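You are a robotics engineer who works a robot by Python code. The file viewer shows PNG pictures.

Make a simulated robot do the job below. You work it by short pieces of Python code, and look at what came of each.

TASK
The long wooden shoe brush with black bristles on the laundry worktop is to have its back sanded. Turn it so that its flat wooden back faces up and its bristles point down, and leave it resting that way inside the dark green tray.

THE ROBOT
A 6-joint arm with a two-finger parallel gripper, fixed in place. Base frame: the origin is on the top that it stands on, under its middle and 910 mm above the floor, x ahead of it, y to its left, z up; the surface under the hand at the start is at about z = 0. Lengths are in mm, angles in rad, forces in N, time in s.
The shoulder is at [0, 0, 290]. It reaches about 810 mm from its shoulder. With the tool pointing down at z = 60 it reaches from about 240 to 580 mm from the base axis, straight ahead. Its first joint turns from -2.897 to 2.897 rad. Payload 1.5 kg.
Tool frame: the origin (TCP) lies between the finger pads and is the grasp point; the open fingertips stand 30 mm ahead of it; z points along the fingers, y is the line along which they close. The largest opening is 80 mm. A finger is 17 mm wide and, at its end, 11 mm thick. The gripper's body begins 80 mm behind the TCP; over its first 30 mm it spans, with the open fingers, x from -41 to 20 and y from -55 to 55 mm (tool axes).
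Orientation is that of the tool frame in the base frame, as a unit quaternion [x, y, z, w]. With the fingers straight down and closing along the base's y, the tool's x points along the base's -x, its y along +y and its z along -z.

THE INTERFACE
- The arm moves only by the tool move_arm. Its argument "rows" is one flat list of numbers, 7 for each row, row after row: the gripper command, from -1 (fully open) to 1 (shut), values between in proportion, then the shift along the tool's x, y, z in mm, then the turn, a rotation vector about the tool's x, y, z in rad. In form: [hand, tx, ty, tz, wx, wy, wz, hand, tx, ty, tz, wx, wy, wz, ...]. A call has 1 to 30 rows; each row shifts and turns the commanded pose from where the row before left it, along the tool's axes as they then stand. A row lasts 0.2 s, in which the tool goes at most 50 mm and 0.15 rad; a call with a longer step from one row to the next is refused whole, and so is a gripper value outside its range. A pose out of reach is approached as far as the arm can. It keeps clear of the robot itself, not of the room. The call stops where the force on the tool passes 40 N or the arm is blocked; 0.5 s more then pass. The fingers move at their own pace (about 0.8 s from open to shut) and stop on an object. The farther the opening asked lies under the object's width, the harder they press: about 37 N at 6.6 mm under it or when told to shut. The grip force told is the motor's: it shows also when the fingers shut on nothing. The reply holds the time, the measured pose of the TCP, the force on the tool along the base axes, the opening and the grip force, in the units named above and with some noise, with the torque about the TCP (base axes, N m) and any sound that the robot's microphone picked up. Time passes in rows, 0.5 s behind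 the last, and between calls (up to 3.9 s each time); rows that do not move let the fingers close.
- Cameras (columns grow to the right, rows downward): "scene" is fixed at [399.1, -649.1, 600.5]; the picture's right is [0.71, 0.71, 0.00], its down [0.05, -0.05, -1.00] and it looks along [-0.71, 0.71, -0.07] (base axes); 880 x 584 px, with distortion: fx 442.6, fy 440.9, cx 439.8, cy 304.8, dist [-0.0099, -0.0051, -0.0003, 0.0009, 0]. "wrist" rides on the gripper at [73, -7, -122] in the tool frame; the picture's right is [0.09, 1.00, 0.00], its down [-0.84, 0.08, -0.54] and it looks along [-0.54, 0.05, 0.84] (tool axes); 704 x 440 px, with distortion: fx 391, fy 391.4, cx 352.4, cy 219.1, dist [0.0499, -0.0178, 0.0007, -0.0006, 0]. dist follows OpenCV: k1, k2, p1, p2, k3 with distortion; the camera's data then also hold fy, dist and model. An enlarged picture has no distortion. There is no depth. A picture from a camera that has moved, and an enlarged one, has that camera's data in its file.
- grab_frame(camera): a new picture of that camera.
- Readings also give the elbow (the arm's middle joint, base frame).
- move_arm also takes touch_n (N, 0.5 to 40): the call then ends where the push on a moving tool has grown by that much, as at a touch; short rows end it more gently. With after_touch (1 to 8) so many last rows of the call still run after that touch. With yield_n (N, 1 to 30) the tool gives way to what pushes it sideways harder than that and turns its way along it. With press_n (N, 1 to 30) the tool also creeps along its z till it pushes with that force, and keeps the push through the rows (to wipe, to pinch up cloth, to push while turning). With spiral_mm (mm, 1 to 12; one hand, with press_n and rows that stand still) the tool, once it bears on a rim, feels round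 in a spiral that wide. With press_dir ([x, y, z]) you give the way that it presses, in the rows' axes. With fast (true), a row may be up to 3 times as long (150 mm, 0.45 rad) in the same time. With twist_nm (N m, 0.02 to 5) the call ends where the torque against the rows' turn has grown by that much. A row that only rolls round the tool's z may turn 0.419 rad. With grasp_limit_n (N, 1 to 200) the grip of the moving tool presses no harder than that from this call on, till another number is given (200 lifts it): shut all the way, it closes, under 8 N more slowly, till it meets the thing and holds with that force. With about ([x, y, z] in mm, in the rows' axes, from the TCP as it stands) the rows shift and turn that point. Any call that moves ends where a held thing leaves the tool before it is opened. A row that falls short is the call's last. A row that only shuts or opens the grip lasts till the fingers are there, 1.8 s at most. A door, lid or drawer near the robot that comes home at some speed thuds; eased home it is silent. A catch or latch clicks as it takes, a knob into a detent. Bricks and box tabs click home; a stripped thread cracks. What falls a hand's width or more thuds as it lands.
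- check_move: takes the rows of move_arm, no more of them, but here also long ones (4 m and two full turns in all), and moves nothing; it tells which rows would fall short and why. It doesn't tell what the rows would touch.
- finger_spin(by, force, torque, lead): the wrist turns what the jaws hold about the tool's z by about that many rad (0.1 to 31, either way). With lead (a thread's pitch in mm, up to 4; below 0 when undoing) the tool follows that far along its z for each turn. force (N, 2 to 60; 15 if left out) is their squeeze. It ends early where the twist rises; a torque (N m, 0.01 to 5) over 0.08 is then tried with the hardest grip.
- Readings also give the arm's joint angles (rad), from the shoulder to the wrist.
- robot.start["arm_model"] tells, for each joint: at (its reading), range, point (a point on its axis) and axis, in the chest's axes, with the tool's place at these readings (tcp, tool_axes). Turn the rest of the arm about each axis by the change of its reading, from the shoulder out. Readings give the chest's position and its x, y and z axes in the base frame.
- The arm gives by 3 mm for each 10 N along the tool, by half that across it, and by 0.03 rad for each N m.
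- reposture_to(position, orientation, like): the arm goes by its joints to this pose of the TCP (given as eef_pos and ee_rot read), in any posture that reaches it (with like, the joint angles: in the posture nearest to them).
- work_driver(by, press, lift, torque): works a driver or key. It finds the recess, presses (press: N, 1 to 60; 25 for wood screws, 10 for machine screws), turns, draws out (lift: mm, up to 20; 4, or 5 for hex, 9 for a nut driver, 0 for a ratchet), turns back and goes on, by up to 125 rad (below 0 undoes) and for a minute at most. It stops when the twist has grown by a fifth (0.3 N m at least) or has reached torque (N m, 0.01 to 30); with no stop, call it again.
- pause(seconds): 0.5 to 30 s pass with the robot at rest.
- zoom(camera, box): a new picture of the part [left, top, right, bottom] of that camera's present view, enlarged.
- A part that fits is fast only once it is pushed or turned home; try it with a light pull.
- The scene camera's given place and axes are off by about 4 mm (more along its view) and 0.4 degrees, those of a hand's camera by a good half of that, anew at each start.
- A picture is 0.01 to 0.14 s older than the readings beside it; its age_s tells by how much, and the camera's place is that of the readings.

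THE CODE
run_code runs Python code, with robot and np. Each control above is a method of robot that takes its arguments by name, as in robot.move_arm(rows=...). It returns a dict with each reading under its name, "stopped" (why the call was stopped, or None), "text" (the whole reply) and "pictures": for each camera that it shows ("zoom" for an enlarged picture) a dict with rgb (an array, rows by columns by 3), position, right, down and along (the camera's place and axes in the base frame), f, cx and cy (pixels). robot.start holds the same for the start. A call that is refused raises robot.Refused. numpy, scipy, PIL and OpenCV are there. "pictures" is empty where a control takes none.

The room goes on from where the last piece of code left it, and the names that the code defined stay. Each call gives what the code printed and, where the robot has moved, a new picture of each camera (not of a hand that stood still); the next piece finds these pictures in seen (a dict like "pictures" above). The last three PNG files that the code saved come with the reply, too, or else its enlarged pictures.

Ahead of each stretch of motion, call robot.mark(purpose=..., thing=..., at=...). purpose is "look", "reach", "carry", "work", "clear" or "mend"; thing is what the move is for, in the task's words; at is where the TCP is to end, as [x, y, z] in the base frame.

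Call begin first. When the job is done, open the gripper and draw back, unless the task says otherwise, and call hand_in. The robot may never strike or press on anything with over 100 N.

Request:
begin()

```text
The code runs in /workdir/runs/start0.
clock: 0.0
eef_pos: [296.2, 295.9, 289.9]
ee_rot: [0.001, 1.0, 0.001, 0.0]
contact_force: [1.0, -0.4, -0.6]
ft_torque: [-0.01, 0.03, 0.0]
grip_width: 79.9
finger_force: 0.1
joint angles: [-0.785, 0.384, 0.0, 1.443, -0.461, 1.566, 0.323]
elbow: [98.5, 97.3, 556.1]
chest position: [0.0, 0.3, 290.8]
chest axes: [[1.0, 0.0004, 0.0], [-0.0004, 1.0, 0.0], [0.0, 0.0, 1.0]]
at 0 s; pictures: scene, wrist
```

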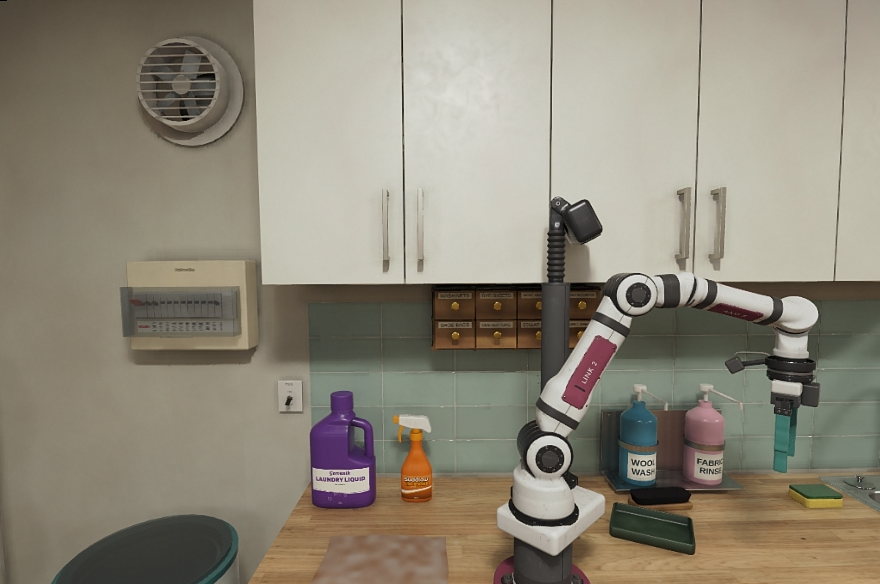

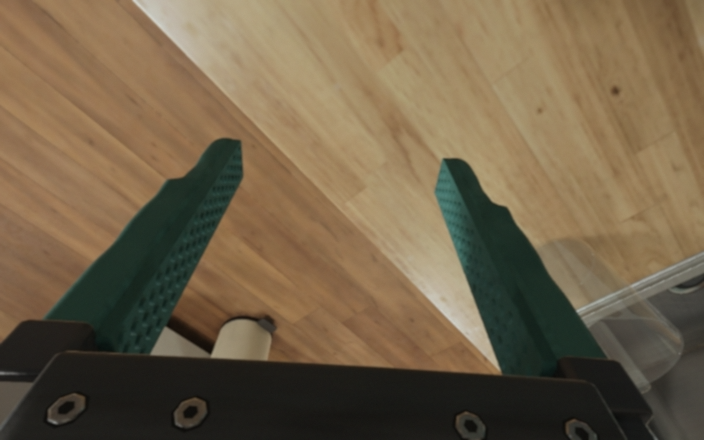

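```python
s=robot.start
for k,v in s.items():
    if k not in('pictures','text'): print(k,v)
for c,p in s['pictures'].items():
    print(c,{k:v for k,v in p.items() if k!='rgb'})
z=robot.zoom(camera='scene',box=[590,460,730,570])
print({k:v for k,v in z['pictures']['zoom'].items() if k!='rgb'}, z['pictures']['zoom']['rgb'].shape)
z2=robot.zoom(camera='scene',box=[480,340,880,584])
```

```text
stopped None
clock 0.0
eef_pos [296.2, 295.9, 289.9]
ee_rot [0.001, 1.0, 0.001, 0.0]
contact_force [1.0, -0.4, -0.6]
ft_torque [-0.01, 0.03, 0.0]
grip_width 79.9
finger_force 0.1
joint angles [-0.785, 0.384, 0.0, 1.443, -0.461, 1.566, 0.323]
elbow [98.5, 97.3, 556.1]
chest position [0.0, 0.3, 290.8]
chest axes [[1.0, 0.0004, 0.0], [-0.0004, 1.0, 0.0], [0.0, 0.0, 1.0]]
arm_model {'at': [-0.78522, 0.38345, 0.0, 1.44269, -0.46007, 1.56486, 0.32341], 'range': [[-2.86234, 2.86234], [-1.46608, 2.05949], [0.0, 0.0], [0.03491, 2.56563], [-2.86234, 2.86234], [-2.86234, 2.86234], [-3.00197, 3.00197]], 'point': [[0.0, 0.0, -100.0], [0.0, 0.0, 0.0], [23.8, 23.8, 83.5], [99.0, 99.0, 267.0], [165.7, 165.7, 273.4], [296.0, 295.9, 225.3], [296.0, 296.1, 155.3]], 'axis': [[0.0, 0.0, -1.0], [-0.707, 0.7072, 0.0], [0.0, 0.0, 0.0], [-0.707, 0.7072, 0.0], [0.6843, 0.6841, -0.2525], [-0.275, 0.8222, -0.4984], [0.0007, 0.0024, -1.0]], 'slides': [False, False, False, False, False, False, False], 'tcp': [296.1, 296.5, 0.3], 'tool_axes': [[-1.0, -0.0001, -0.0007], [-0.0001, 1.0, 0.0024], [0.0007, 0.0024, -1.0]]}
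scene {'position': array([ 399.1, -649.1,  600.5]), 'right': array([0.707 , 0.7072, 0.    ]), 'down': array([ 0.0501, -0.0501, -0.9975]), 'along': array([-0.7055,  0.7052, -0.0708]), 'f': 442.6, 'cx': 439.8, 'cy': 304.8, 'fy': 440.9, 'dist': array([-0.0099, -0.0051, -0.0003,  0.0009,  0.    ]), 'model': 'radial', 'age_s': 0.057}
wrist {'position': array([222.1, 290.1, 412.4]), 'right': array([-0.0936,  0.9956,  0.0026]), 'down': array([0.8365, 0.0772, 0.5425]), 'along': array([ 0.5399,  0.053 , -0.84  ]), 'f': 391.0, 'cx': 352.4, 'cy': 219.1, 'fy': 391.4, 'dist': array([ 0.0499, -0.0178,  0.0007, -0.0006,  0.    ]), 'model': 'radial', 'age_s': 0.026}
{'position': array([ 399.1, -649.1,  600.5]), 'right': array([0.707 , 0.7072, 0.    ]), 'down': array([ 0.0501, -0.0501, -0.9975]), 'along': array([-0.7055,  0.7052, -0.0708]), 'f': 2273.1, 'cx': -698.7, 'cy': -802.4, 'age_s': 0.057} (580, 880, 3)
at 0 s; pictures: 002_zoom.png, 003_zoom.png
```

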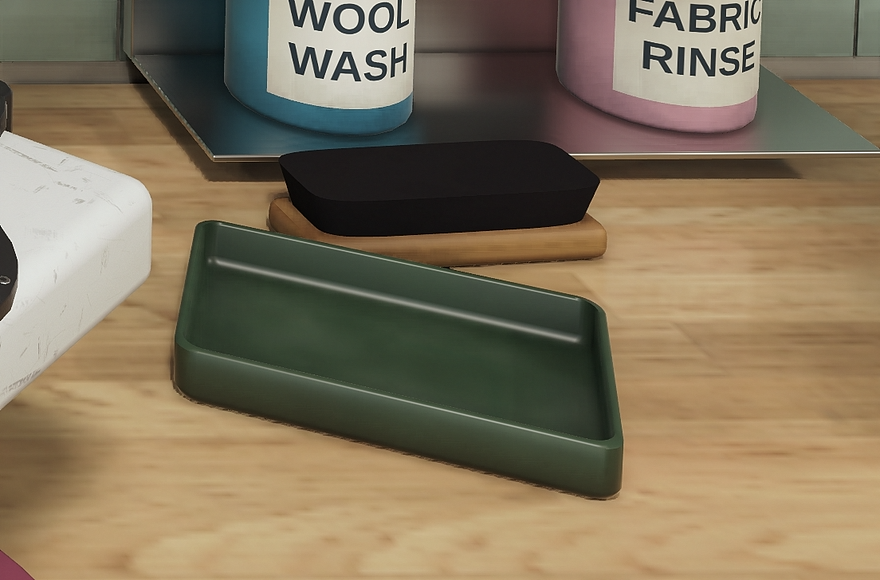

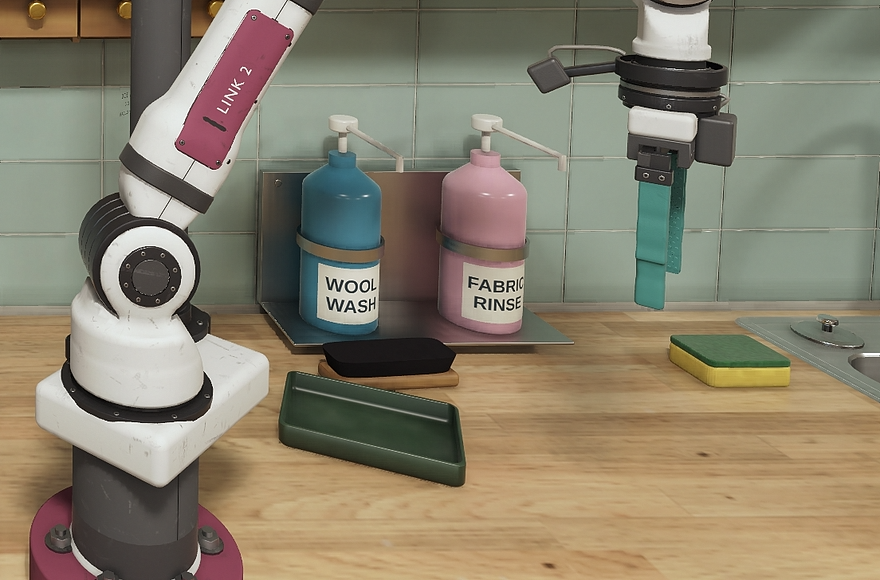

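```python
import cv2
from PIL import Image
def ray(p,u,v):
    if 'dist' in p and p['dist'] is not None:
        K=np.array([[p['f'],0,p['cx']],[0,p.get('fy',p['f']),p['cy']],[0,0,1]])
        x,y=cv2.undistortPoints(np.array([[[u,v]]],float),K,np.array(p['dist']))[0,0]
    else:
        x=(u-p['cx'])/p['f'];y=(v-p['cy'])/p.get('fy',p['f'])
    return p['along']+x*p['right']+y*p['down']
def hit(p,u,v,z=0):
    d=ray(p,u,v);return p['position']+d*(z-p['position'][2])/d[2]
def proj(p,P):
    P=np.atleast_2d(P)-p['position']
    c=np.stack([P@p['right'],P@p['down'],P@p['along']],1)
    K=np.array([[p['f'],0,p['cx']],[0,p.get('fy',p['f']),p['cy']],[0,0,1]])
    return cv2.projectPoints(c,np.zeros(3),np.zeros(3),K,np.array(p.get('dist',np.zeros(5)),float))[0][:,0]
np.set_printoptions(precision=1,suppress=True)
Z=z['pictures']['zoom']
for n,(u,v,h) in dict(trayFL=(180,396,0),trayFR=(612,500,0),trayFLtop=(178,342,30),trayFRtop=(618,446,30),trayBLtop=(202,221,30),trayBRtop=(600,300,30),brFR=(604,258,0),brF=(440,267,0),brL=(270,222,0),brFRtop=(604,228,15),brBLtop=(272,197,15),bristleBL=(280,156,40),bristleFR=(598,184,40),bristleFL=(325,200,40),bristleBR=(550,141,40),shelfFL=(213,160,15),shelfFR=(880,153,15),shadow=(205,180,0)).items():
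    print(n,hit(Z,u,v,h))
z3=robot.zoom(camera='scene',box=[618,475,702,525])
im=z3['pictures']['zoom']['rgb']
g=(255*(im/255.)**0.55).astype(np.uint8)
Image.fromarray(g).save('a.png')
print({k:v for k,v in z3['pictures']['zoom'].items() if k!='rgb'})
```

```text
trayFL [ -9.3 309.1   0. ]
trayFR [147.5 364.6   0. ]
trayFLtop [ -6.7 299.5  30. ]
trayFRtop [151.5 353.6  30. ]
trayBLtop [-42.9 407.5  30. ]
trayBRtop [113.9 467.   30. ]
brFR [ 88.9 568.5   0. ]
brF [ 34.7 502.7   0. ]
brL [-41.3 486.5   0. ]
brFRtop [ 88.3 568.7  15. ]
brBLtop [-39.5 483.3  15. ]
bristleBL [-34.3 478.5  40. ]
bristleFR [ 87.  560.4  40. ]
bristleFL [ -1.5 450.2  40. ]
bristleBR [ 56.5 591.4  40. ]
shelfFL [-76.7 499.8  15. ]
shelfFR [168.  755.1  15. ]
shadow [-82.8 505.1   0. ]
{'position': array([ 399.1, -649.1,  600.5]), 'right': array([0.7, 0.7, 0. ]), 'down': array([ 0.1, -0.1, -1. ]), 'along': array([-0.7,  0.7, -0.1]), 'f': 4569.3, 'cx': -1844.0, 'cy': -1744.4, 'age_s': 0.057}
at 0 s; pictures: a.png
```

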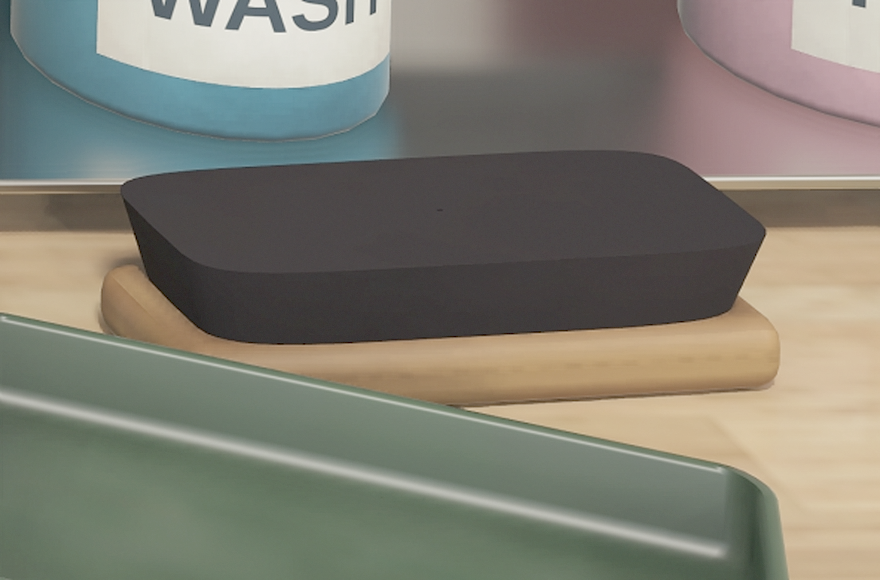

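```python
from scipy.spatial.transform import Rotation as Rot
from scipy.optimize import least_squares
AM=s['arm_model']; CH=np.array(s['chest position'])
q0=np.array(AM['at']); PT=np.array(AM['point'])+np.array([0,0,290.]); AX=np.array(AM['axis']); RG=np.array(AM['range'])
TCP0=np.array(AM['tcp'])+np.array([0,0,290.]); R0=np.array(AM['tool_axes']).T
JI=[0,1,3,4,5,6]
# intersection of axes 4 and 5
A=np.stack([AX[4],-AX[5]],1); t=np.linalg.lstsq(A,PT[5]-PT[4],rcond=None)[0]; W1=PT[4]+AX[4]*t[0]; print(t,W1,PT[5]+AX[5]*t[1])
def fk(q,full=False):
    R=np.eye(3);p=np.zeros(3);pts={}
    for i in JI:
        a=AX[i]/np.linalg.norm(AX[i])
        pts[i]=R@PT[i]+p
        if i==4: pts['w1']=R@W1+p
        Ri=Rot.from_rotvec(a*(q[i]-q0[i])).as_matrix()
        p=p+R@(PT[i]-Ri@PT[i]);R=R@Ri
    if full: return R@TCP0+p,R@R0,pts
    return R@TCP0+p,R@R0
def ik(P,R,qi):
    def f(x):
        q=np.zeros(7);q[JI]=x;p,r=fk(q)
        return np.r_[(p-P),200*Rot.from_matrix(r@R.T).as_rotvec()]
    x0=np.clip(np.array(qi)[JI],RG[JI,0]+1e-4,RG[JI,1]-1e-4)
    r=least_squares(f,x0,bounds=(RG[JI,0],RG[JI,1]))
    q=np.zeros(7);q[JI]=r.x;return q,np.linalg.norm(r.fun)
def uw(P): P=np.array(P);return np.array([(P[0]+P[1])/2**.5,(P[1]-P[0])/2**.5,P[2]])
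def hitw(p,u,v,w):
    d=ray(p,u,v);n=np.array([-1,1,0])/2**.5
    return p['position']+d*(w-p['position']@n)/(d@n)
print('wall foot',uw(hit(Z,60,84,0)),uw(hit(Z,830,80,0)))
za=robot.zoom(camera='scene',box=[700,280,860,485])
zb=robot.zoom(camera='scene',box=[585,370,765,510])
zc=robot.zoom(camera='scene',box=[400,170,740,400])
```

```text
[190.4   0. ] [296.  295.9 515.3] [296.  295.9 515.3]
wall foot [258.9 525.6   0. ] [704.7 530.7   0. ]
at 0 s; pictures: 005_zoom.png, 006_zoom.png, 007_zoom.png
```

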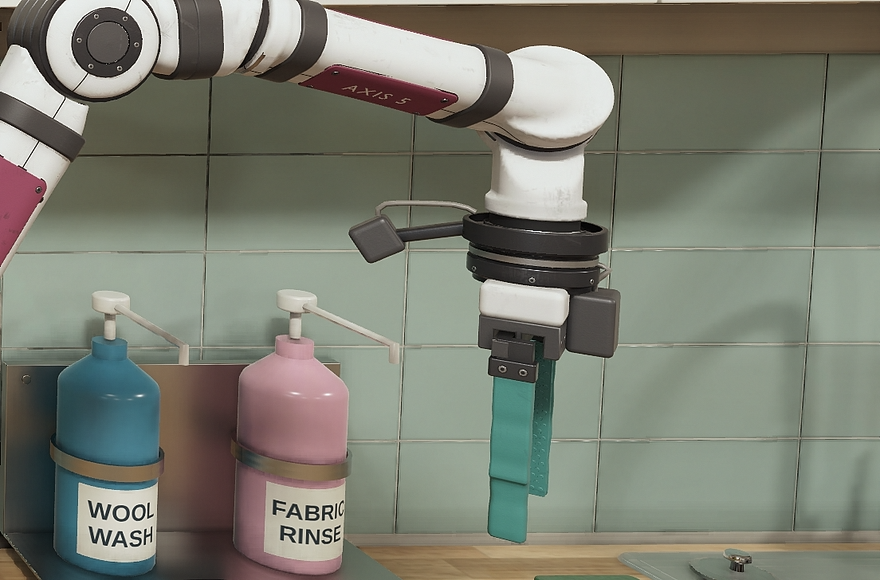

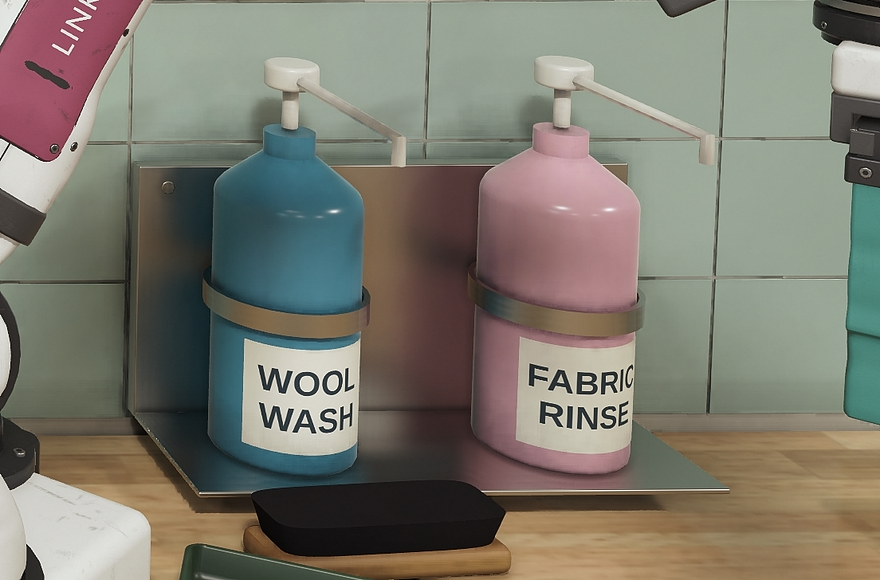

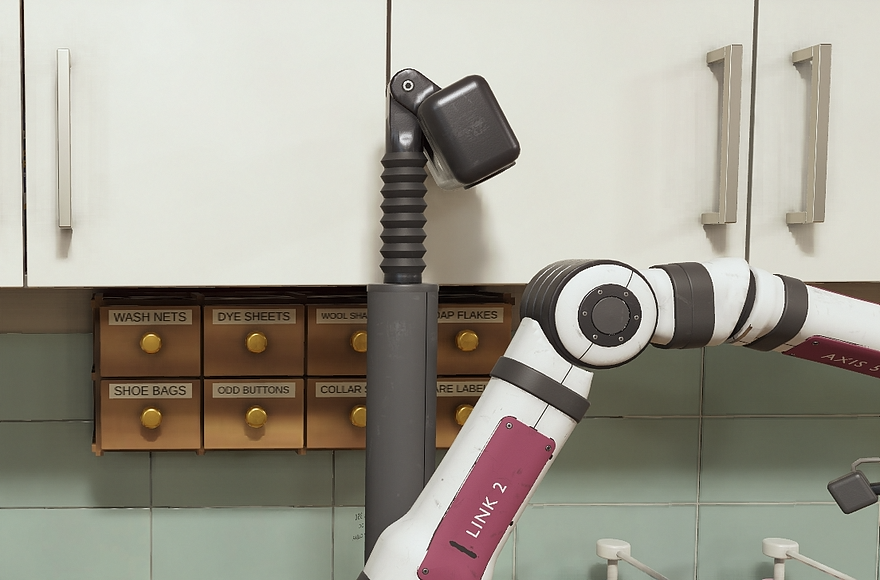

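```python
ZA,ZB,ZC=[k['pictures']['zoom'] for k in (za,zb,zc)]
Z2=z2['pictures']['zoom'];Z3=z3['pictures']['zoom'];S=s['pictures']['scene']
print('shelf back L',uw(hitw(ZB,135,412,520)),'top',uw(hitw(ZB,139,166,520)),uw(hitw(ZB,627,163,520)))
for h in (15,20,25): print('shelf front',uw(hit(ZB,198,492,h)),uw(hit(ZB,730,489,h)))
print('bottle foot front',uw(hit(ZB,300,474,20)),uw(hit(ZB,575,472,20)))
for w in (470,480): print('head',uw(hitw(ZB,292,72,w)),uw(hitw(ZB,564,70,w)))
for w in (400,380,360,340): print('spout',uw(hitw(ZB,399,138,w)),uw(hitw(ZB,399,165,w)),uw(hitw(ZB,708,136,w)))
print('tile left',uw(hitw(S,309,303,530)))
for w in (180,200,220): print('cab',uw(hitw(S,262,284,w)))
for w in (280,300,350,400): print('drawers',uw(hitw(ZC,95,296,w)),uw(hitw(ZC,512,452,w)))
for h in (130,150,170,190): print('mast',hit(Z2,190,335,h),uw(hit(Z2,190,335,h)),'plat',hit(Z2,160,455,h),hit(Z2,268,362,h),hit(Z2,36,388,h))
def hity(p,u,v,y):
    d=ray(p,u,v);return p['position']+d*(y-p['position'][1])/d[1]
P0=np.array(s['eef_pos'])
for n,(u,v,y) in dict(camL=(348,232,278),camB=(370,263,278),camT=(383,215,278),camR=(403,247,300),cable=(378,207,290),ringL=(464,225,290),ringR=(607,235,302),boxR=(617,355,305),boxRT=(620,292,305),tipL=(488,538,250),tipR=(526,541,255),step=(490,478,245),wristR=(614,95,300),wristT=(550,45,296)).items():
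    print(n,R0.T@(hity(ZA,u,v,y)-P0))
```

```text
shelf back L [297.8 520.   20.3] top [296.  520.  201.2] [644.3 520.  203.4]
shelf front [300.7 413.   15. ] [655.6 417.1  15. ]
shelf front [296.6 403.1  20. ] [648.5 407.2  20. ]
shelf front [292.5 393.3  25. ] [641.4 397.3  25. ]
bottle foot front [374.7 427.7  20. ] [560.6 430.5  20. ]
head [380.  470.  282.5] [565.8 470.  283.9]
head [384.6 480.  279.9] [571.9 480.  281.3]
spout [418.3 400.  257.6] [418.9 400.  239.9] [617.6 400.  259. ]
spout [407.9 380.  263.7] [408.5 380.  246.2] [603.7 380.  265. ]
spout [397.4 360.  269.7] [398.1 360.  252.5] [589.7 360.  270.9]
spout [387.  340.  275.7] [387.6 340.  258.8] [575.8 340.  276.9]
tile left [-554.2  530.   515.5]
cab [-547.8  180.   578.7]
cab [-555.8  200.   578.2]
cab [-563.9  220.   577.8]
drawers [-193.3  280.   568.6] [195.2 280.  423.3]
drawers [-193.7  300.   568. ] [202.5 300.  419.8]
drawers [-194.5  350.   566.5] [220.7 350.  411.1]
drawers [-195.3  400.   564.9] [238.9 400.  402.4]
mast [-68.9 220.6 130. ] [107.3 204.7 130. ] plat [ 15.8  18.  130. ] [ 12.  224.5 130. ] [-118.4   27.6  130. ]
mast [-49.  183.6 150. ] [ 95.2 164.5 150. ] plat [ 32.1 -10.4 150. ] [ 28.5 187.4 150. ] [-96.4  -1.2 150. ]
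mast [-29.1 146.7 170. ] [ 83.1 124.3 170. ] plat [ 48.4 -38.7 170. ] [ 44.9 150.2 170. ] [-74.4 -29.9 170. ]
mast [ -9.2 109.7 190. ] [ 71.   84.1 190. ] plat [ 64.7 -67.1 190. ] [ 61.4 113.1 190. ] [-52.4 -58.7 190. ]
camL [  91.6  -17.5 -148. ]
camB [  78.7  -17.6 -129.6]
camT [  72.8  -17.5 -161.8]
camR [  65.2    4.4 -138.7]
cable [  78.1   -5.5 -164.7]
ringL [  32.3   -5.5 -159.3]
ringR [ -34.9    6.5 -161. ]
boxR [-42.5   9.3 -89.4]
boxRT [ -42.1    9.4 -127.3]
tipL [  7.  -45.9  20.8]
tipR [-10.3 -40.9  18.6]
step [  7.  -50.9 -17.5]
wristR [ -34.4    4.7 -244.5]
wristT [  -4.1    0.8 -273. ]
at 0 s; pictures: none, as the robot has not moved
```

```python
zd=robot.zoom(camera='scene',box=[470,400,640,584])
ze=robot.zoom(camera='scene',box=[500,185,660,400])
zf=robot.zoom(camera='scene',box=[745,375,835,480])
```

```text
at 0 s; pictures: 008_zoom.png, 009_zoom.png, 010_zoom.png
```

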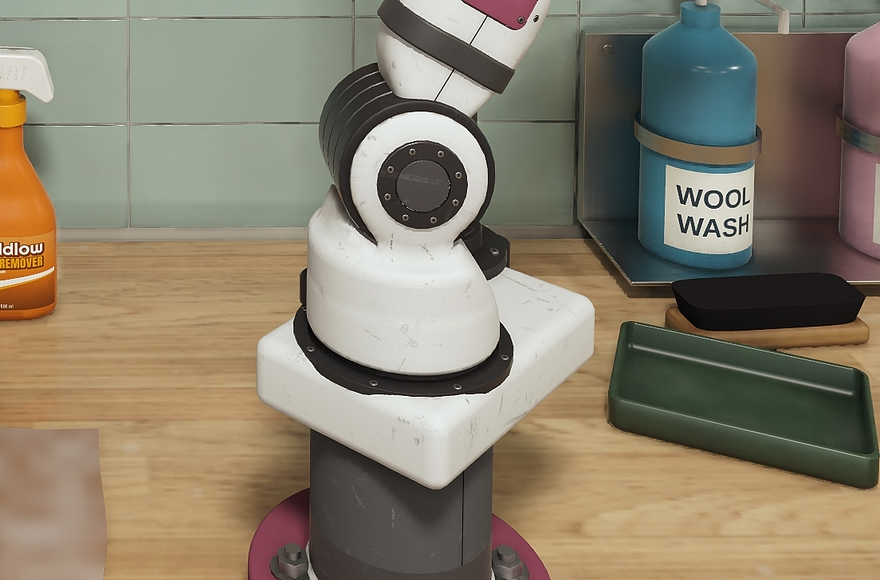

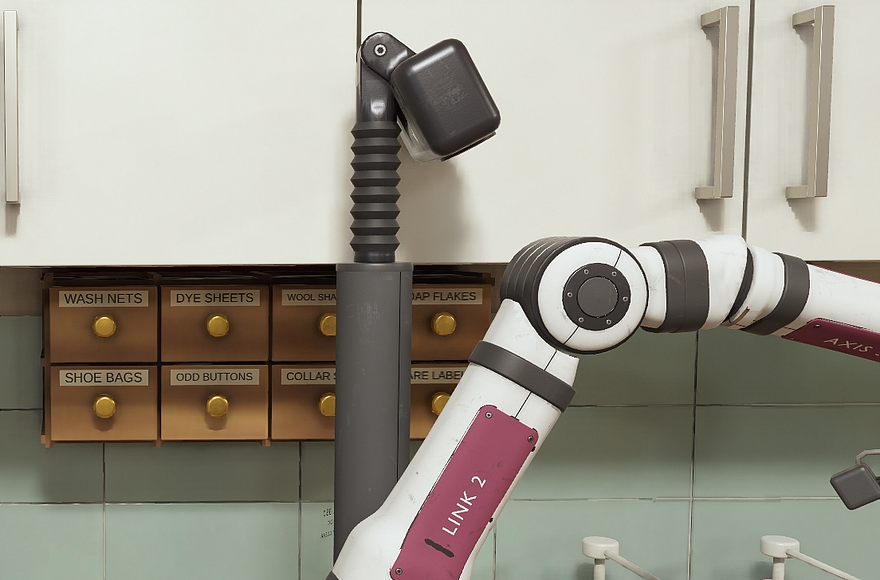

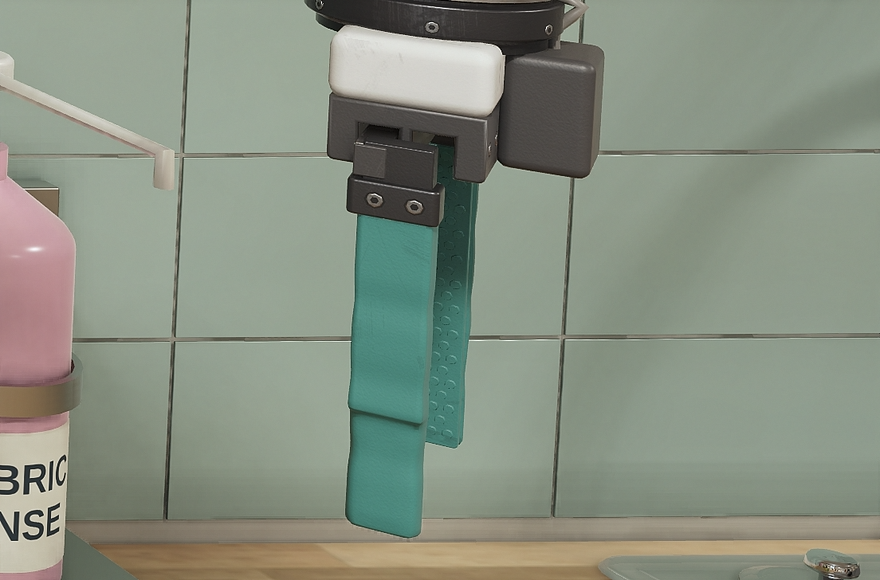

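```python
np.set_printoptions(precision=2,suppress=True)
def Rtool(head,tilt):
    # tilt: tool z leans from straight down toward heading (deg); camera on the side opposite the heading
    h=np.radians(head);t=np.radians(tilt)
    e=np.array([np.cos(h),np.sin(h),0]);up=np.array([0,0,1.])
    zt=e*np.sin(t)-up*np.cos(t);xt=-e*np.cos(t)-up*np.sin(t)
    return np.stack([xt,np.cross(zt,xt),zt],1)
def rows_from(P,R,poses):
    rows=[]
    for (g,p,r) in poses:
        rows+= [float(g)]+list(R.T@(p-P))+list(Rot.from_matrix(R.T@r).as_rotvec());P,R=p,r
    return [float(x) for x in rows]
Pc=np.array(s['eef_pos']);Rc=Rot.from_quat(s['ee_rot']).as_matrix()
def chk(P,R):
    q,e=ik(np.array(P,float),R,q0);_,_,pts=fk(q,True)
    r=robot.check_move(rows=rows_from(Pc,Rc,[(-1,np.array(P,float),R)]))
    print('  q',q,round(e,1),'elbow',uw(pts[3]),'wrist',pts[5]);print('  ',r['text'])
for tilt in (0,15,30,40,50):
    print('pick',tilt);chk([5,465,28],Rtool(51,tilt))
for tilt in (-20,-40):
    print('pickfar',tilt);chk([60,540,28],Rtool(51,tilt))
for tilt in (-45,-60,-70):
    print('place',tilt);chk([110,380,40],Rtool(19,tilt))
```

```text
pick 0
  q [-1.56  0.93  0.    1.49 -0.22  0.83  0.45] 0.0 elbow [184.93 180.97 444.73] wrist [  5.08 465.01 253.  ]
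   would fall short: row 1 (row 1: the arm would meet the robot's body; short by 75.0 mm and 0.157 rad; no clear posture reaches the last pose from here; it does with the tool turned by [-0.035, 0.262, 0.0] rad about the base axes)
pick 15
  q [-1.65  0.85  0.    1.72 -0.58  0.48  1.04] 0.0 elbow [159.86 185.93 465.41] wrist [-31.59 419.78 245.35]
   would fall short: row 1 (row 1: the arm would meet the robot's body; short by 114.0 mm and 0.244 rad; no clear posture reaches the last pose from here; it does with the tool turned by [-0.07, 0.506, 0.087] rad about the base axes)
pick 30
  q [-1.74  0.84  0.    1.89 -1.57  0.45  2.11] 0.0 elbow [140.16 199.37 467.48] wrist [-65.8  377.61 222.87]
   would fall short: row 1 (row 1: the arm would meet the robot's body; short by 147.0 mm and 0.367 rad; no clear posture reaches the last pose from here)
pick 40
  q [-1.81  0.88  0.    1.96  1.47 -0.65 -0.3 ] 0.0 elbow [129.94 213.64 458.42] wrist [-85.94 352.57 200.38]
   would fall short: row 1 (row 1: the arm would meet the robot's body; short by 164.0 mm and 0.419 rad; no clear posture reaches the last pose from here)
pick 50
  q [-1.87  0.95  0.    1.99  1.39 -0.9  -0.  ] 0.0 elbow [121.17 231.16 440.91] wrist [-103.39  331.03  172.66]
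   would fall short: row 1 (row 1: the arm would meet the robot's body; short by 228.0 mm and 0.646 rad; no clear posture reaches the last pose from here)
pickfar -20
  q [-1.39  1.55  0.    0.21 -0.49  1.99 -0.16] 19.1 elbow [247.11 171.11 266.53] wrist [103.98 571.97 244.64]
   would fall short: row 1 (row 1: the arm is stretched; short by 40.0 mm and 0.087 rad; no clear posture reaches the last pose from here; it does with the tool turned by [0.506, 0.035, -0.122] rad about the base axes)
pickfar -40
  q [-1.33  1.58  0.    0.21 -0.45  2.19 -0.29] 64.2 elbow [255.94 156.22 258.69] wrist [136.43 563.69 229.47]
   would fall short: row 1 (row 1: the arm is stretched; short by 121.0 mm and 0.314 rad; no clear posture reaches the last pose from here)
place -45
  q [-1.03  1.17  0.    1.2  -0.06  1.73 -0.06] 0.0 elbow [279.49  69.16 379.42] wrist [260.48 431.74 199.07]
   every row is in reach
place -60
  q [-0.98  1.4   0.    0.89 -0.21  2.2  -0.29] 0.0 elbow [294.65  59.57 312.83] wrist [294.28 443.37 152.47]
   every row is in reach
place -70
  q [-0.97  1.59  0.    0.59 -0.47  2.68 -0.57] 0.0 elbow [294.42  53.89 253.93] wrist [309.95 448.76 116.94]
   every row is in reach
at 0 s; pictures: scene, wrist
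```

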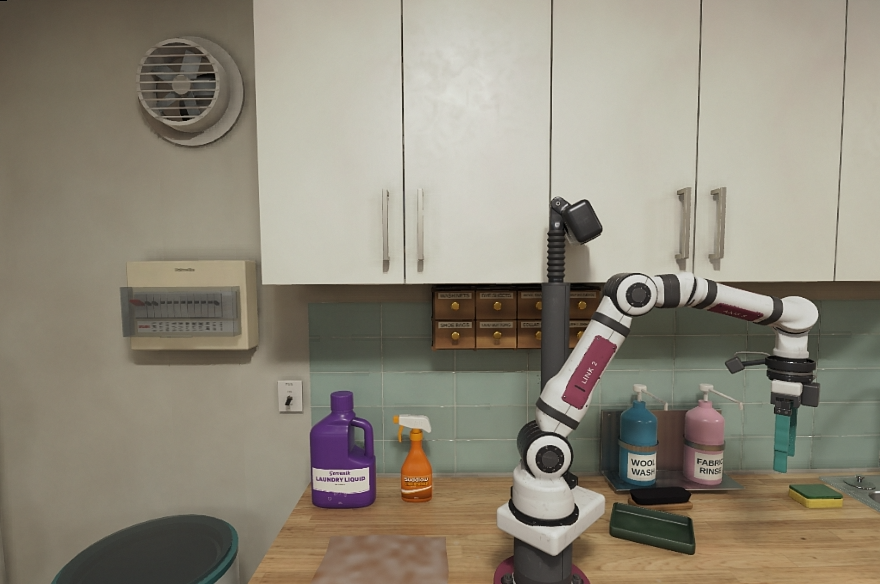

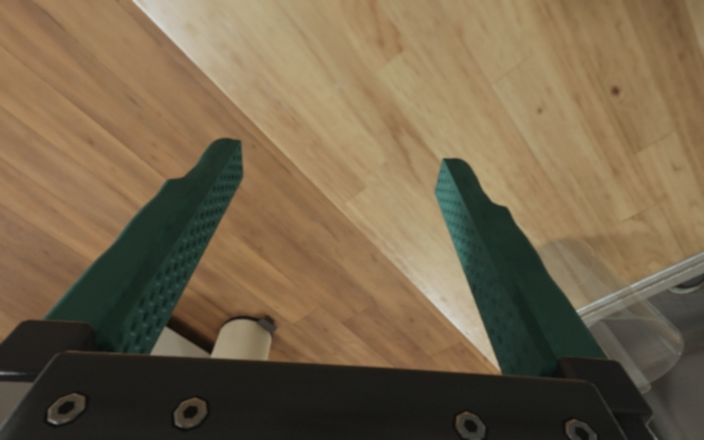

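```python
def ok(P,R):
    r=robot.check_move(rows=rows_from(Pc,Rc,[(-1,np.array(P,float),R)]))
    return 'every row is in reach' in r['text'],r
for rad,zz in ((400,40),(480,30),(540,30),(570,30),(520,120)):
    lo,hi=65,95
    for i in range(6):
        m=(lo+hi)/2
        o,r=ok([rad*np.cos(np.radians(m)),rad*np.sin(np.radians(m)),zz],Rtool(51,0))
        if o: lo=m
        else: hi=m
    print(rad,zz,lo,hi)
print(r.keys(), r.get('clock'))
ZF=zf['pictures']['zoom'];ZD=zd['pictures']['zoom'];ZE=ze['pictures']['zoom']
for t in ([8.5,-51,30],[-8.5,-51,30],[-8.5,-40,30],[-8.5,40,30],[-8.5,51,30],[20,-40,-80],[-20,-40,-80]):
    print(t,proj(ZF,Pc+Rc@np.array(t)))
W=s['pictures']['wrist']
for t in ([8.5,-40,30],[-8.5,-40,30],[8.5,40,30],[-8.5,40,30],[8.5,-51,30],[8.5,51,30]):
    print(t,proj(W,Pc+Rc@np.array(t)))
```

```text
400 40 82.8125 83.28125
480 30 82.8125 83.28125
540 30 80.9375 81.40625
570 30 80.46875 80.9375
520 120 82.8125 83.28125
dict_keys(['stopped', 'text', 'would fall short', 'pictures']) None
[8.5, -51, 30] [[335.56 560.61]]
[-8.5, -51, 30] [[405.36 579.16]]
[-8.5, -40, 30] [[411.02 567.07]]
[-8.5, 40, 30] [[448.84 486.31]]
[-8.5, 51, 30] [[453.62 476.1 ]]
[20, -40, -80] [[314.73 193.03]]
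[-20, -40, -80] [[480.07 222.61]]
[8.5, -40, 30] [[253.99 144.72]]
[-8.5, -40, 30] [[255.66 181.47]]
[8.5, 40, 30] [[444.89 161.84]]
[-8.5, 40, 30] [[436.31 196.74]]
[8.5, -51, 30] [[226.69 142.16]]
[8.5, 51, 30] [[470.54 164.04]]
at 0 s; pictures: scene, wrist
```

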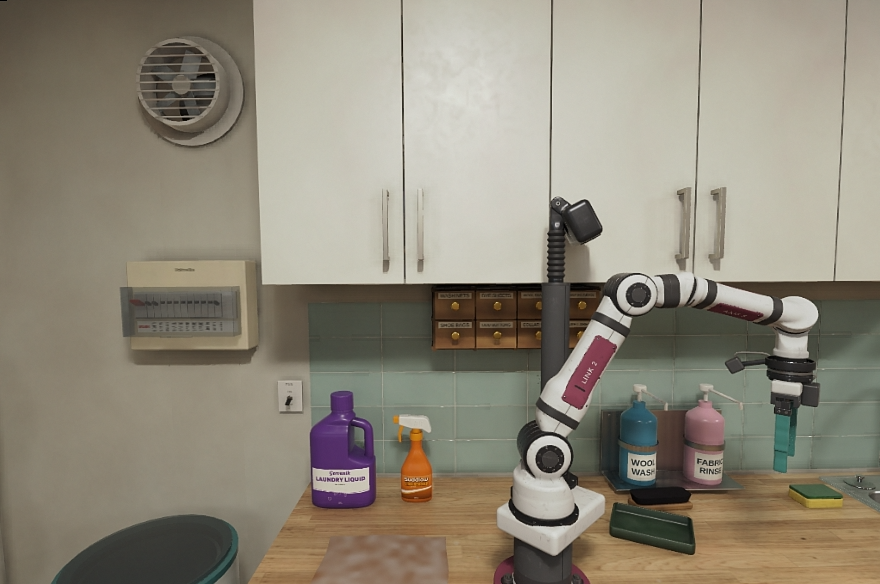

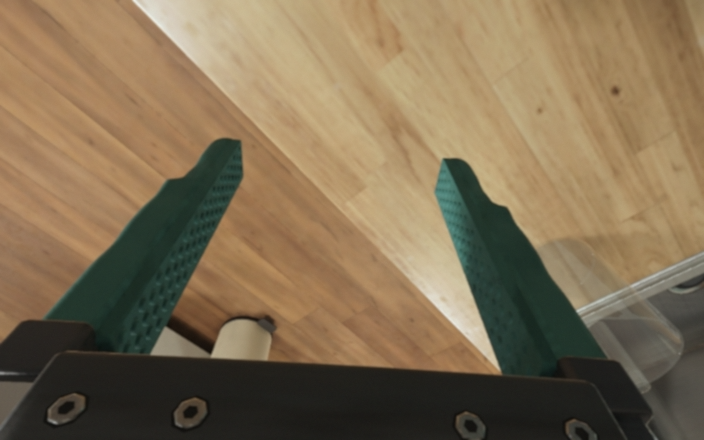

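```python
from scipy.spatial.transform import RotationSpline
from scipy.interpolate import CubicSpline, PchipInterpolator
def xy(u,w,z): return np.array([(u-w)/2**.5,(u+w)/2**.5,z])
def gcmd(width): return float(np.clip(1-width/40.,-1,1))
def sample(fun,vmax=40,wmax=0.13,ramp=2):
    ts=np.linspace(0,1,401);PP=[fun(t) for t in ts]
    d=np.array([max(np.linalg.norm(b[1]-a[1])/vmax,Rot.from_matrix(a[2].T@b[2]).magnitude()/wmax) for a,b in zip(PP[:-1],PP[1:])])
    L=np.r_[0,np.cumsum(d)]
    n=1
    while True:
        wts=np.array([min(1,(i+1)/(ramp+1),(n-i)/(ramp+1)) for i in range(n)])
        if wts.sum()>=L[-1]: break
        n+=1
    return [fun(float(np.interp(c,L,ts))) for c in np.cumsum(wts)/wts.sum()*L[-1]]
def path(keys,**k):
    d=[max(np.linalg.norm(b[1]-a[1])/40,Rot.from_matrix(a[2].T@b[2]).magnitude()/0.13,1e-3) for a,b in zip(keys[:-1],keys[1:])]
    T=np.r_[0,np.cumsum(d)];T/=T[-1]
    cp=PchipInterpolator(T,np.array([a[1] for a in keys]));cr=RotationSpline(T,Rot.from_matrix([a[2] for a in keys]))
    return sample(lambda t:(float(np.interp(t,T,[a[0] for a in keys])),cp(t),cr(t).as_matrix()),**k)
last=s
def cur(): return np.array(last['eef_pos'],float),Rot.from_quat(last['ee_rot']).as_matrix()
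def go(poses,**k):
    global last
    P,R=cur();last=robot.move_arm(rows=rows_from(P,R,poses),**k);print(last['text']);return last
def check(poses):
    P,R=cur();return robot.check_move(rows=rows_from(P,R,poses))['text']
P1=xy(400,165,250);R1=Rtool(51,-28)
ps=path([(-1,Pc,Rc),(-1,P1,R1)])
q=q0
for g,p,r in ps:
    q,e=ik(p,r,q);pts=fk(q,True)[2];print(q,round(e,1),uw(pts[3]),uw(pts[5]))
t=check(ps);print(t)
if 'every row' in t:
    robot.mark(purpose='reach',thing='shoe brush',at=[float(v) for v in P1])
    r1=go(ps)
```

```text
[-0.8   0.4   0.    1.43 -0.46  1.59  0.29] 0.0 [143.6    1.65 555.08] [422.09   4.77 513.19]
[-0.82  0.43  0.    1.4  -0.47  1.65  0.22] 0.0 [151.28   5.67 550.72] [429.69  16.05 509.47]
[-0.86  0.48  0.    1.34 -0.49  1.73  0.11] 0.0 [163.36  12.7  543.07] [441.32  34.24 503.16]
[-0.9   0.53  0.    1.28 -0.52  1.82 -0.  ] 0.0 [175.92  20.99 533.93] [453.02  54.   495.97]
[-0.95  0.59  0.    1.22 -0.55  1.92 -0.12] 0.0 [188.75  30.64 523.08] [464.59  75.34 487.95]
[-0.99  0.65  0.    1.14 -0.6   2.03 -0.24] 0.0 [201.65  41.67 510.21] [475.78  98.26 479.14]
[-1.03  0.72  0.    1.04 -0.65  2.15 -0.38] 0.0 [214.42  54.12 494.91] [486.4  122.71 469.61]
[-1.08  0.8   0.    0.93 -0.73  2.3  -0.53] 0.0 [226.92  68.   476.48] [496.22 148.64 459.42]
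[-1.11  0.86  0.    0.85 -0.81  2.42 -0.66] 0.0 [235.09  78.06 461.85] [502.24 166.7  452.3 ]
[-1.12  0.9   0.    0.8  -0.86  2.49 -0.73] 0.0 [239.14  83.34 453.58] [505.07 175.96 448.66]
every row is in reach
clock: 2.4
eef_pos: [165.3, 400.5, 248.6]
ee_rot: [-0.419, 0.875, -0.105, -0.217]
contact_force: [0.4, 0.4, 1.2]
ft_torque: [-0.01, -0.01, -0.03]
grip_width: 79.9
finger_force: 0.2
joint angles: [-1.124, 0.895, 0.0, 0.803, -0.857, 2.478, -0.724]
elbow: [108.8, 228.2, 453.5]
joints allow a turn about the tool's z of: [3.665, -2.269]
chest position: [0.0, 0.3, 290.8]
chest axes: [[1.0, 0.0, 0.0], [0.0, 1.0, 0.0], [0.0, 0.0, 1.0]]
at 2 s; pictures: scene, wrist
```

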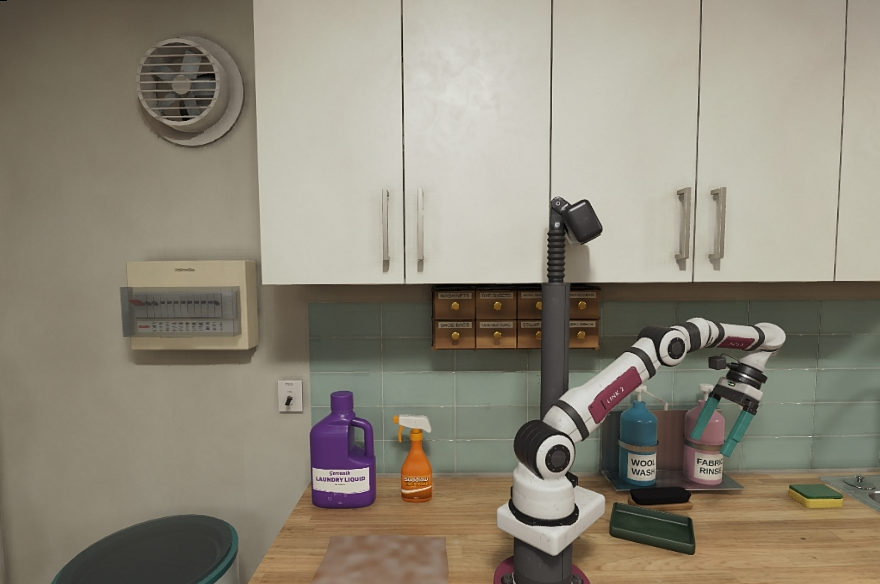

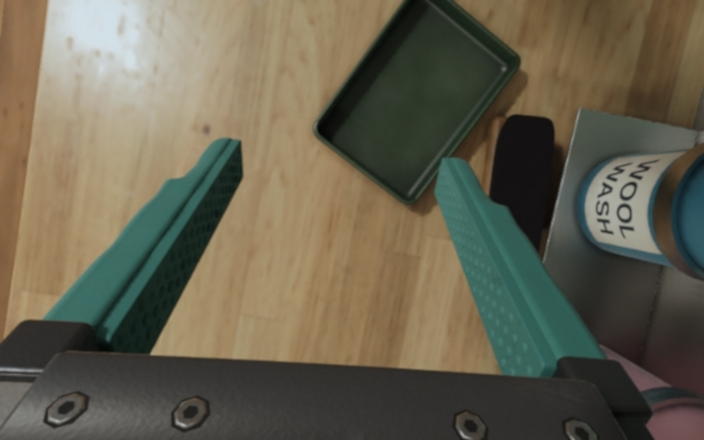

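```python
W1p=seen['wrist']
def gam(im,g=0.6): return (255*(im/255.)**g).astype(np.uint8)
wa=robot.zoom(camera='wrist',box=[300,0,704,270])['pictures']['zoom']
wb=robot.zoom(camera='wrist',box=[450,95,630,275])['pictures']['zoom']
sa=robot.zoom(camera='scene',box=[620,345,790,470])['pictures']['zoom']
Image.fromarray(gam(wa['rgb'])).save('a.png');Image.fromarray(gam(wb['rgb'],0.5)).save('b.png');Image.fromarray(sa['rgb']).save('c.png')
print(wa['rgb'].shape,wb['rgb'].shape)
P,R=cur()
for t in ([8.5,-51,30],[-8.5,-51,30],[-8.5,-40,30],[-8.5,40,30],[8.5,40,30],[8.5,51,30]):
    print(t,proj(sa,P+R@np.array(t)))
```

```text
(442, 704, 3) (442, 704, 3)
[8.5, -51, 30] [[511.91 534.72]]
[-8.5, -51, 30] [[543.01 550.9 ]]
[-8.5, -40, 30] [[524.15 540.19]]
[-8.5, 40, 30] [[399.74 469.54]]
[8.5, 40, 30] [[371.22 454.68]]
[8.5, 51, 30] [[355.97 446.  ]]
at 2 s; pictures: a.png, b.png, c.png
```

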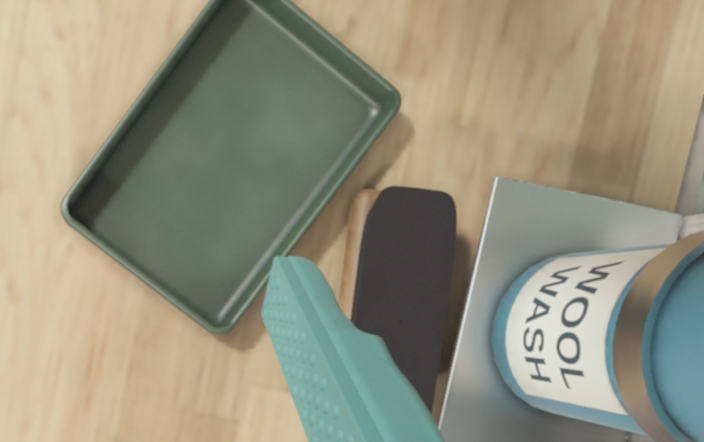

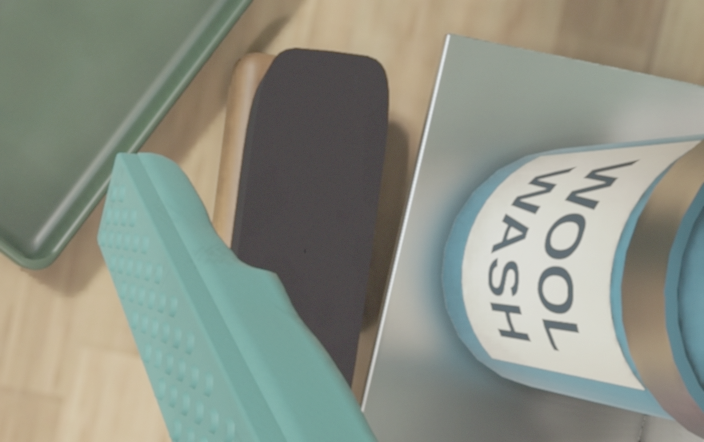

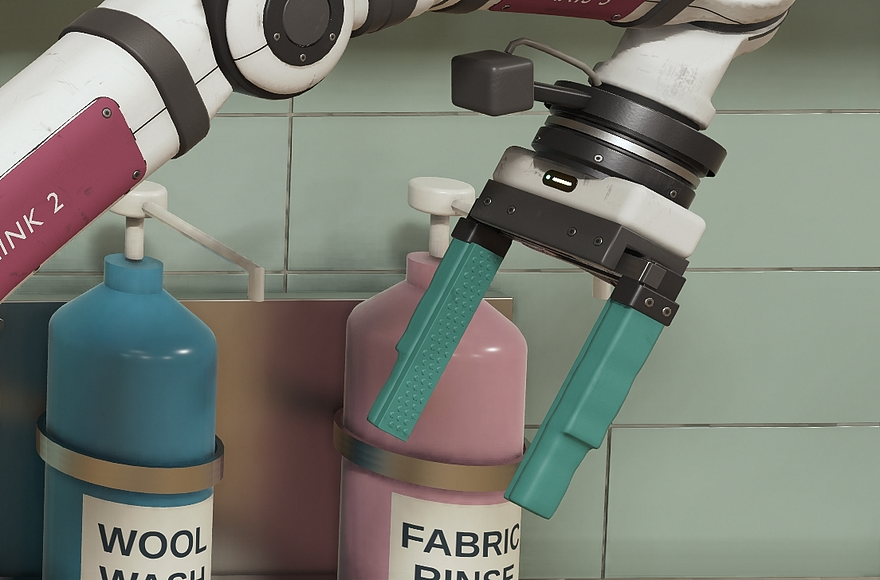

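```python
PA,RA=cur()
def corS(p,x):
    Rr=Rot.from_rotvec(x[3:6]).as_matrix();o=dict(p);o['position']=p['position']+x[:3]
    for k in('right','down','along'):o[k]=Rr@p[k]
    return o
def corW(p,x):
    C=np.stack([p['right'],p['down'],p['along']],1)
    return corS(p,np.r_[C@x[:3],C@x[3:6]])
known=[(sa,PA+RA@np.array(t),px) for t,px in (([8.5,-51,30],(521,507)),([-8.5,-51,30],(551,520)),([-8.5,40,30],(406,442)),([8.5,40,30],(378,428)),([8.5,51,30],(365,419)),([8.5,-40,30],(502,497)))]
known+=[(ZF,Pc+Rc@np.array(t),px) for t,px in (([8.5,-51,30],(344,523)),([-8.5,-51,30],(414,540)),([-8.5,40,30],(457,448)))]
common=[((Z3,(440,210)),(wb,(305,251))),((Z,(213,158)),(wb,(447,34))),((Z,(134,54)),(wa,(681,214)))]
def res(x):
    r=list(x[:3]/4)+list(x[3:6]/0.007)+list(x[6:9]/2.3)+list(x[9:12]/0.004)
    for p,P,px in known: r+=list((proj(corS(p,x[:6]),P)[0]-px)/p['f']/0.0015)
    for i,((p,a),(w,b)) in enumerate(common):
        X=x[12+3*i:15+3*i]
        r+=list((proj(corS(p,x[:6]),X)[0]-a)/p['f']/0.001)+list((proj(corW(w,x[6:12]),X)[0]-b)/w['f']/0.002)
    return np.array(r)
sol=least_squares(res,np.r_[np.zeros(12),[30,490,40],[-60,470,20],[-150,560,20]],x_scale=np.r_[[1]*3,[.002]*3,[1]*3,[.002]*3,[1]*9])
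X=sol.x;xs=X[:6];xw=X[6:12];print(xs[:3],xs[3:]*1000,xw[:3],xw[3:]*1000,sol.fun)
for i in range(3):print(X[12+3*i:15+3*i],uw(X[12+3*i:15+3*i]))
Zc=corS(Z,xs);ZBc=corS(ZB,xs);wac=corW(wa,xw);wbc=corW(wb,xw);Z3c=corS(Z3,xs)
print('wall',uw(hit(Zc,60,84,0)),uw(hit(Zc,830,80,0)))
print('shelf edge',uw(hit(wbc,447,34,20)),uw(hit(wbc,363,410,20)),uw(hit(ZBc,730,489,20)))
for w in (430,440): print('head',uw(hitw(ZBc,292,72,w)),uw(hitw(ZBc,564,70,w)))
for w in (340,320,300,280): print('spout',uw(hitw(ZBc,399,138,w)),uw(hitw(ZBc,399,165,w)),uw(hitw(ZBc,708,136,w)))
print('bottle front',uw(hit(wbc,445,275,22)))
W1c=corW(W1p,xw)
print('front edge',uw(hit(W1c,48,10,0)),uw(hit(W1c,8,300,0)))
```

```text
[ 0.15 -1.86 -2.6 ] [-9.09  0.62  1.13] [ 0.59 -0.74  0.21] [ 0.58  0.05 -0.19] [ 0.04 -0.46 -0.65 -1.3   0.09  0.16  0.26 -0.32  0.09  0.14  0.01 -0.05
 -0.48 -0.35 -0.11  0.61  0.41  0.13  0.23 -0.08 -0.52  0.1  -0.33 -0.45
  0.17 -0.08  0.1   0.16  0.15  0.21  0.36  0.16  0.21 -0.19 -0.02 -0.02
 -0.01  0.01 -0.19 -0.22 -0.12  0.08]
[ 31.86 492.31  36.73] [370.64 325.58  36.73]
[-63.7  457.42  21.35] [278.4  368.49  21.35]
[-142.07  535.91   24.17] [278.49 479.4   24.17]
wall [242.82 493.86   0.  ] [674.67 493.06   0.  ]
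shelf edge [277.99 369.25  20.  ] [426.92 370.49  20.  ] [621.1  373.97  20.  ]
head [358.2  430.   279.02] [538.06 430.   279.19]
head [362.77 440.   276.3 ] [544.17 440.   276.47]
spout [383.73 340.   261.89] [384.28 340.   244.97] [572.89 340.   261.91]
spout [373.35 320.   268.09] [373.89 320.   251.49] [559.02 320.   268.12]
spout [362.98 300.   274.3 ] [363.51 300.   258.01] [545.14 300.   274.32]
spout [352.6  280.   280.51] [353.12 280.   264.53] [531.27 280.   280.53]
bottle front [368.65 389.27  22.  ]
front edge [ 285.74 -125.75    0.  ] [ 558.6  -128.32    0.  ]
at 2 s; pictures: none, as the robot has not moved
```

```python
def rrect_d(P,cx,cy,th,L,Wd,r):
    e=np.array([np.cos(th),np.sin(th)]);n=np.array([-e[1],e[0]]);d=np.atleast_2d(P)[:,:2]-[cx,cy]
    q=np.abs(np.stack([d@e,d@n],1))-[L/2-r,Wd/2-r]
    return np.linalg.norm(np.maximum(q,0),axis=1)+np.minimum(q.max(1),0)-r
hb=36.7
top=[hit(Z3c,u,v,hb) for u,v in [(121,186),(135,177),(180,171),(300,164),(450,157),(590,150),(640,152),(675,162),(720,192),(755,218),(766,232),(745,245),(700,251),(500,262),(300,272),(230,270),(185,252),(150,220)]]
top+=[hit(wbc,u,v,hb) for u,v in [(295,48),(330,51),(365,56),(383,68),(389,95),(380,190),(367,290),(356,375),(278,56)]]
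top=np.array(top)
f=least_squares(lambda x:rrect_d(top,*x),[32,492,0.9,140,52,12]);print(f.x,np.degrees(f.x[2]),f.fun)
bc=f.x[:2];bth=f.x[2]
def B2W(p): 
    return Rot.from_rotvec([0,0,bth]).apply(p)+np.r_[bc,0]
def W2B(p): return Rot.from_rotvec([0,0,-bth]).apply(np.array(p)-np.r_[bc,0])
print('wood bottom',[W2B(hit(Z3c,u,v,0.7)) for u,v in[(480,406),(620,397),(750,390)]])
print('wood wrist',[W2B(hit(wbc,u,v,3)) for u,v in[(230,85),(214,220)]],[W2B(hit(wbc,u,v,13)) for u,v in[(255,52)]])
for h in (13,15,17):print('root',h,[W2B(hit(Z3c,u,v,h)) for u,v in[(290,344),(500,333),(690,322)]],W2B(hit(wbc,240,180,h)))
def rr(L,Wd,r,z,n=8):
    o=[]
    for k,(a,b) in enumerate([(1,1),(-1,1),(-1,-1),(1,-1)]):
        for t in np.linspace(0,np.pi/2,n)+k*np.pi/2:o.append([a*(L/2-r)+r*np.cos(t),b*(Wd/2-r)+r*np.sin(t),z])
    return np.array(o)
def draw(p,polys,fn,sc=1.5,g=0.55):
    im=cv2.resize(gam(p['rgb'],g),None,fx=sc,fy=sc,interpolation=cv2.INTER_CUBIC)
    for P,c in polys: cv2.polylines(im,[(((proj(p,P)+.5)*sc-.5)*16).astype(np.int32)],True,c,1,cv2.LINE_AA,4)
    Image.fromarray(im).save(fn)
L,Wd,r=f.x[3:]
pol=[(B2W(rr(L,Wd,r,hb)),(255,0,0)),(B2W(rr(L,Wd,5,4)),(0,0,255)),(B2W(rr(L,Wd,5,11)),(0,0,255))]
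draw(Z3c,pol,'a.png');draw(wbc,pol,'b.png')
# tray rim outer edge
ts_=[(250,228),(400,259),(560,292),(612,350),(619,410),(190,260),(180,315),(250,372),(400,407),(560,443)]
tw_=[(200,12),(140,92),(80,175),(90,240),(150,285),(195,320),(245,310),(320,212),(385,126),(380,74),(340,42),(300,8)]
def rt(x):
    return np.r_[rrect_d(np.array([hit(Zc,u,v,x[5]) for u,v in ts_]),*x[:5],8)*0.5,rrect_d(np.array([hit(wac,u,v,x[5]) for u,v in tw_]),*x[:5],8)]
ft=least_squares(rt,[62,353,0.33,170,120,28]);print(ft.x,np.degrees(ft.x[2]),ft.fun)
tc=ft.x[:2];tth=ft.x[2]
def T2W(p): return Rot.from_rotvec([0,0,tth]).apply(p)+np.r_[tc,0]
draw(Zc,[(T2W(rr(ft.x[3],ft.x[4],8,ft.x[5])),(255,0,0)),(T2W(rr(ft.x[3],ft.x[4],8,0)),(255,0,0))],'c.png')
```

```text
[ 31.29 492.57   0.88 145.53  48.79  14.34] 50.29780334573412 [ 0.69  0.02  0.23  0.48 -0.05 -0.32 -0.46 -0.19 -0.16  0.17  0.68 -0.59
  0.39  0.28 -0.26 -0.83 -0.89 -0.74  0.75  0.41  0.12 -0.14 -1.35  0.1
  0.38  0.64  0.64]
wood bottom [array([ -3.3 , -23.52,   0.7 ]), array([ 32.05, -23.23,   0.7 ]), array([ 64.69, -23.52,   0.7 ])]
wood wrist [array([-63.17, -24.17,   3.  ]), array([ -9.02, -23.89,   3.  ])] [array([-74.98, -19.65,  13.  ])]
root 13 [array([-45.32, -13.65,  13.  ]), array([  7.23, -14.13,  13.  ]), array([ 55.43, -14.12,  13.  ])] [-25.24 -19.23  13.  ]
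root 15 [array([-47.37, -17.07,  15.  ]), array([  5.  , -17.55,  15.  ]), array([ 53.03, -17.54,  15.  ])] [-25.07 -20.02  15.  ]
root 17 [array([-49.42, -20.49,  17.  ]), array([  2.77, -20.96,  17.  ]), array([ 50.64, -20.96,  17.  ])] [-24.91 -20.81  17.  ]
[ 57.11 362.41   0.33 170.75 120.96  22.97] 19.02019729120187 [ 0.71  0.89  1.11 -0.21 -0.54 -0.12 -0.12  1.09  1.    0.42 -0.64 -0.1
 -0.52  0.15 -0.08  0.31 -0.69 -0.31 -0.35  0.15 -0.24  0.21]
at 2 s; pictures: a.png, b.png, c.png
```

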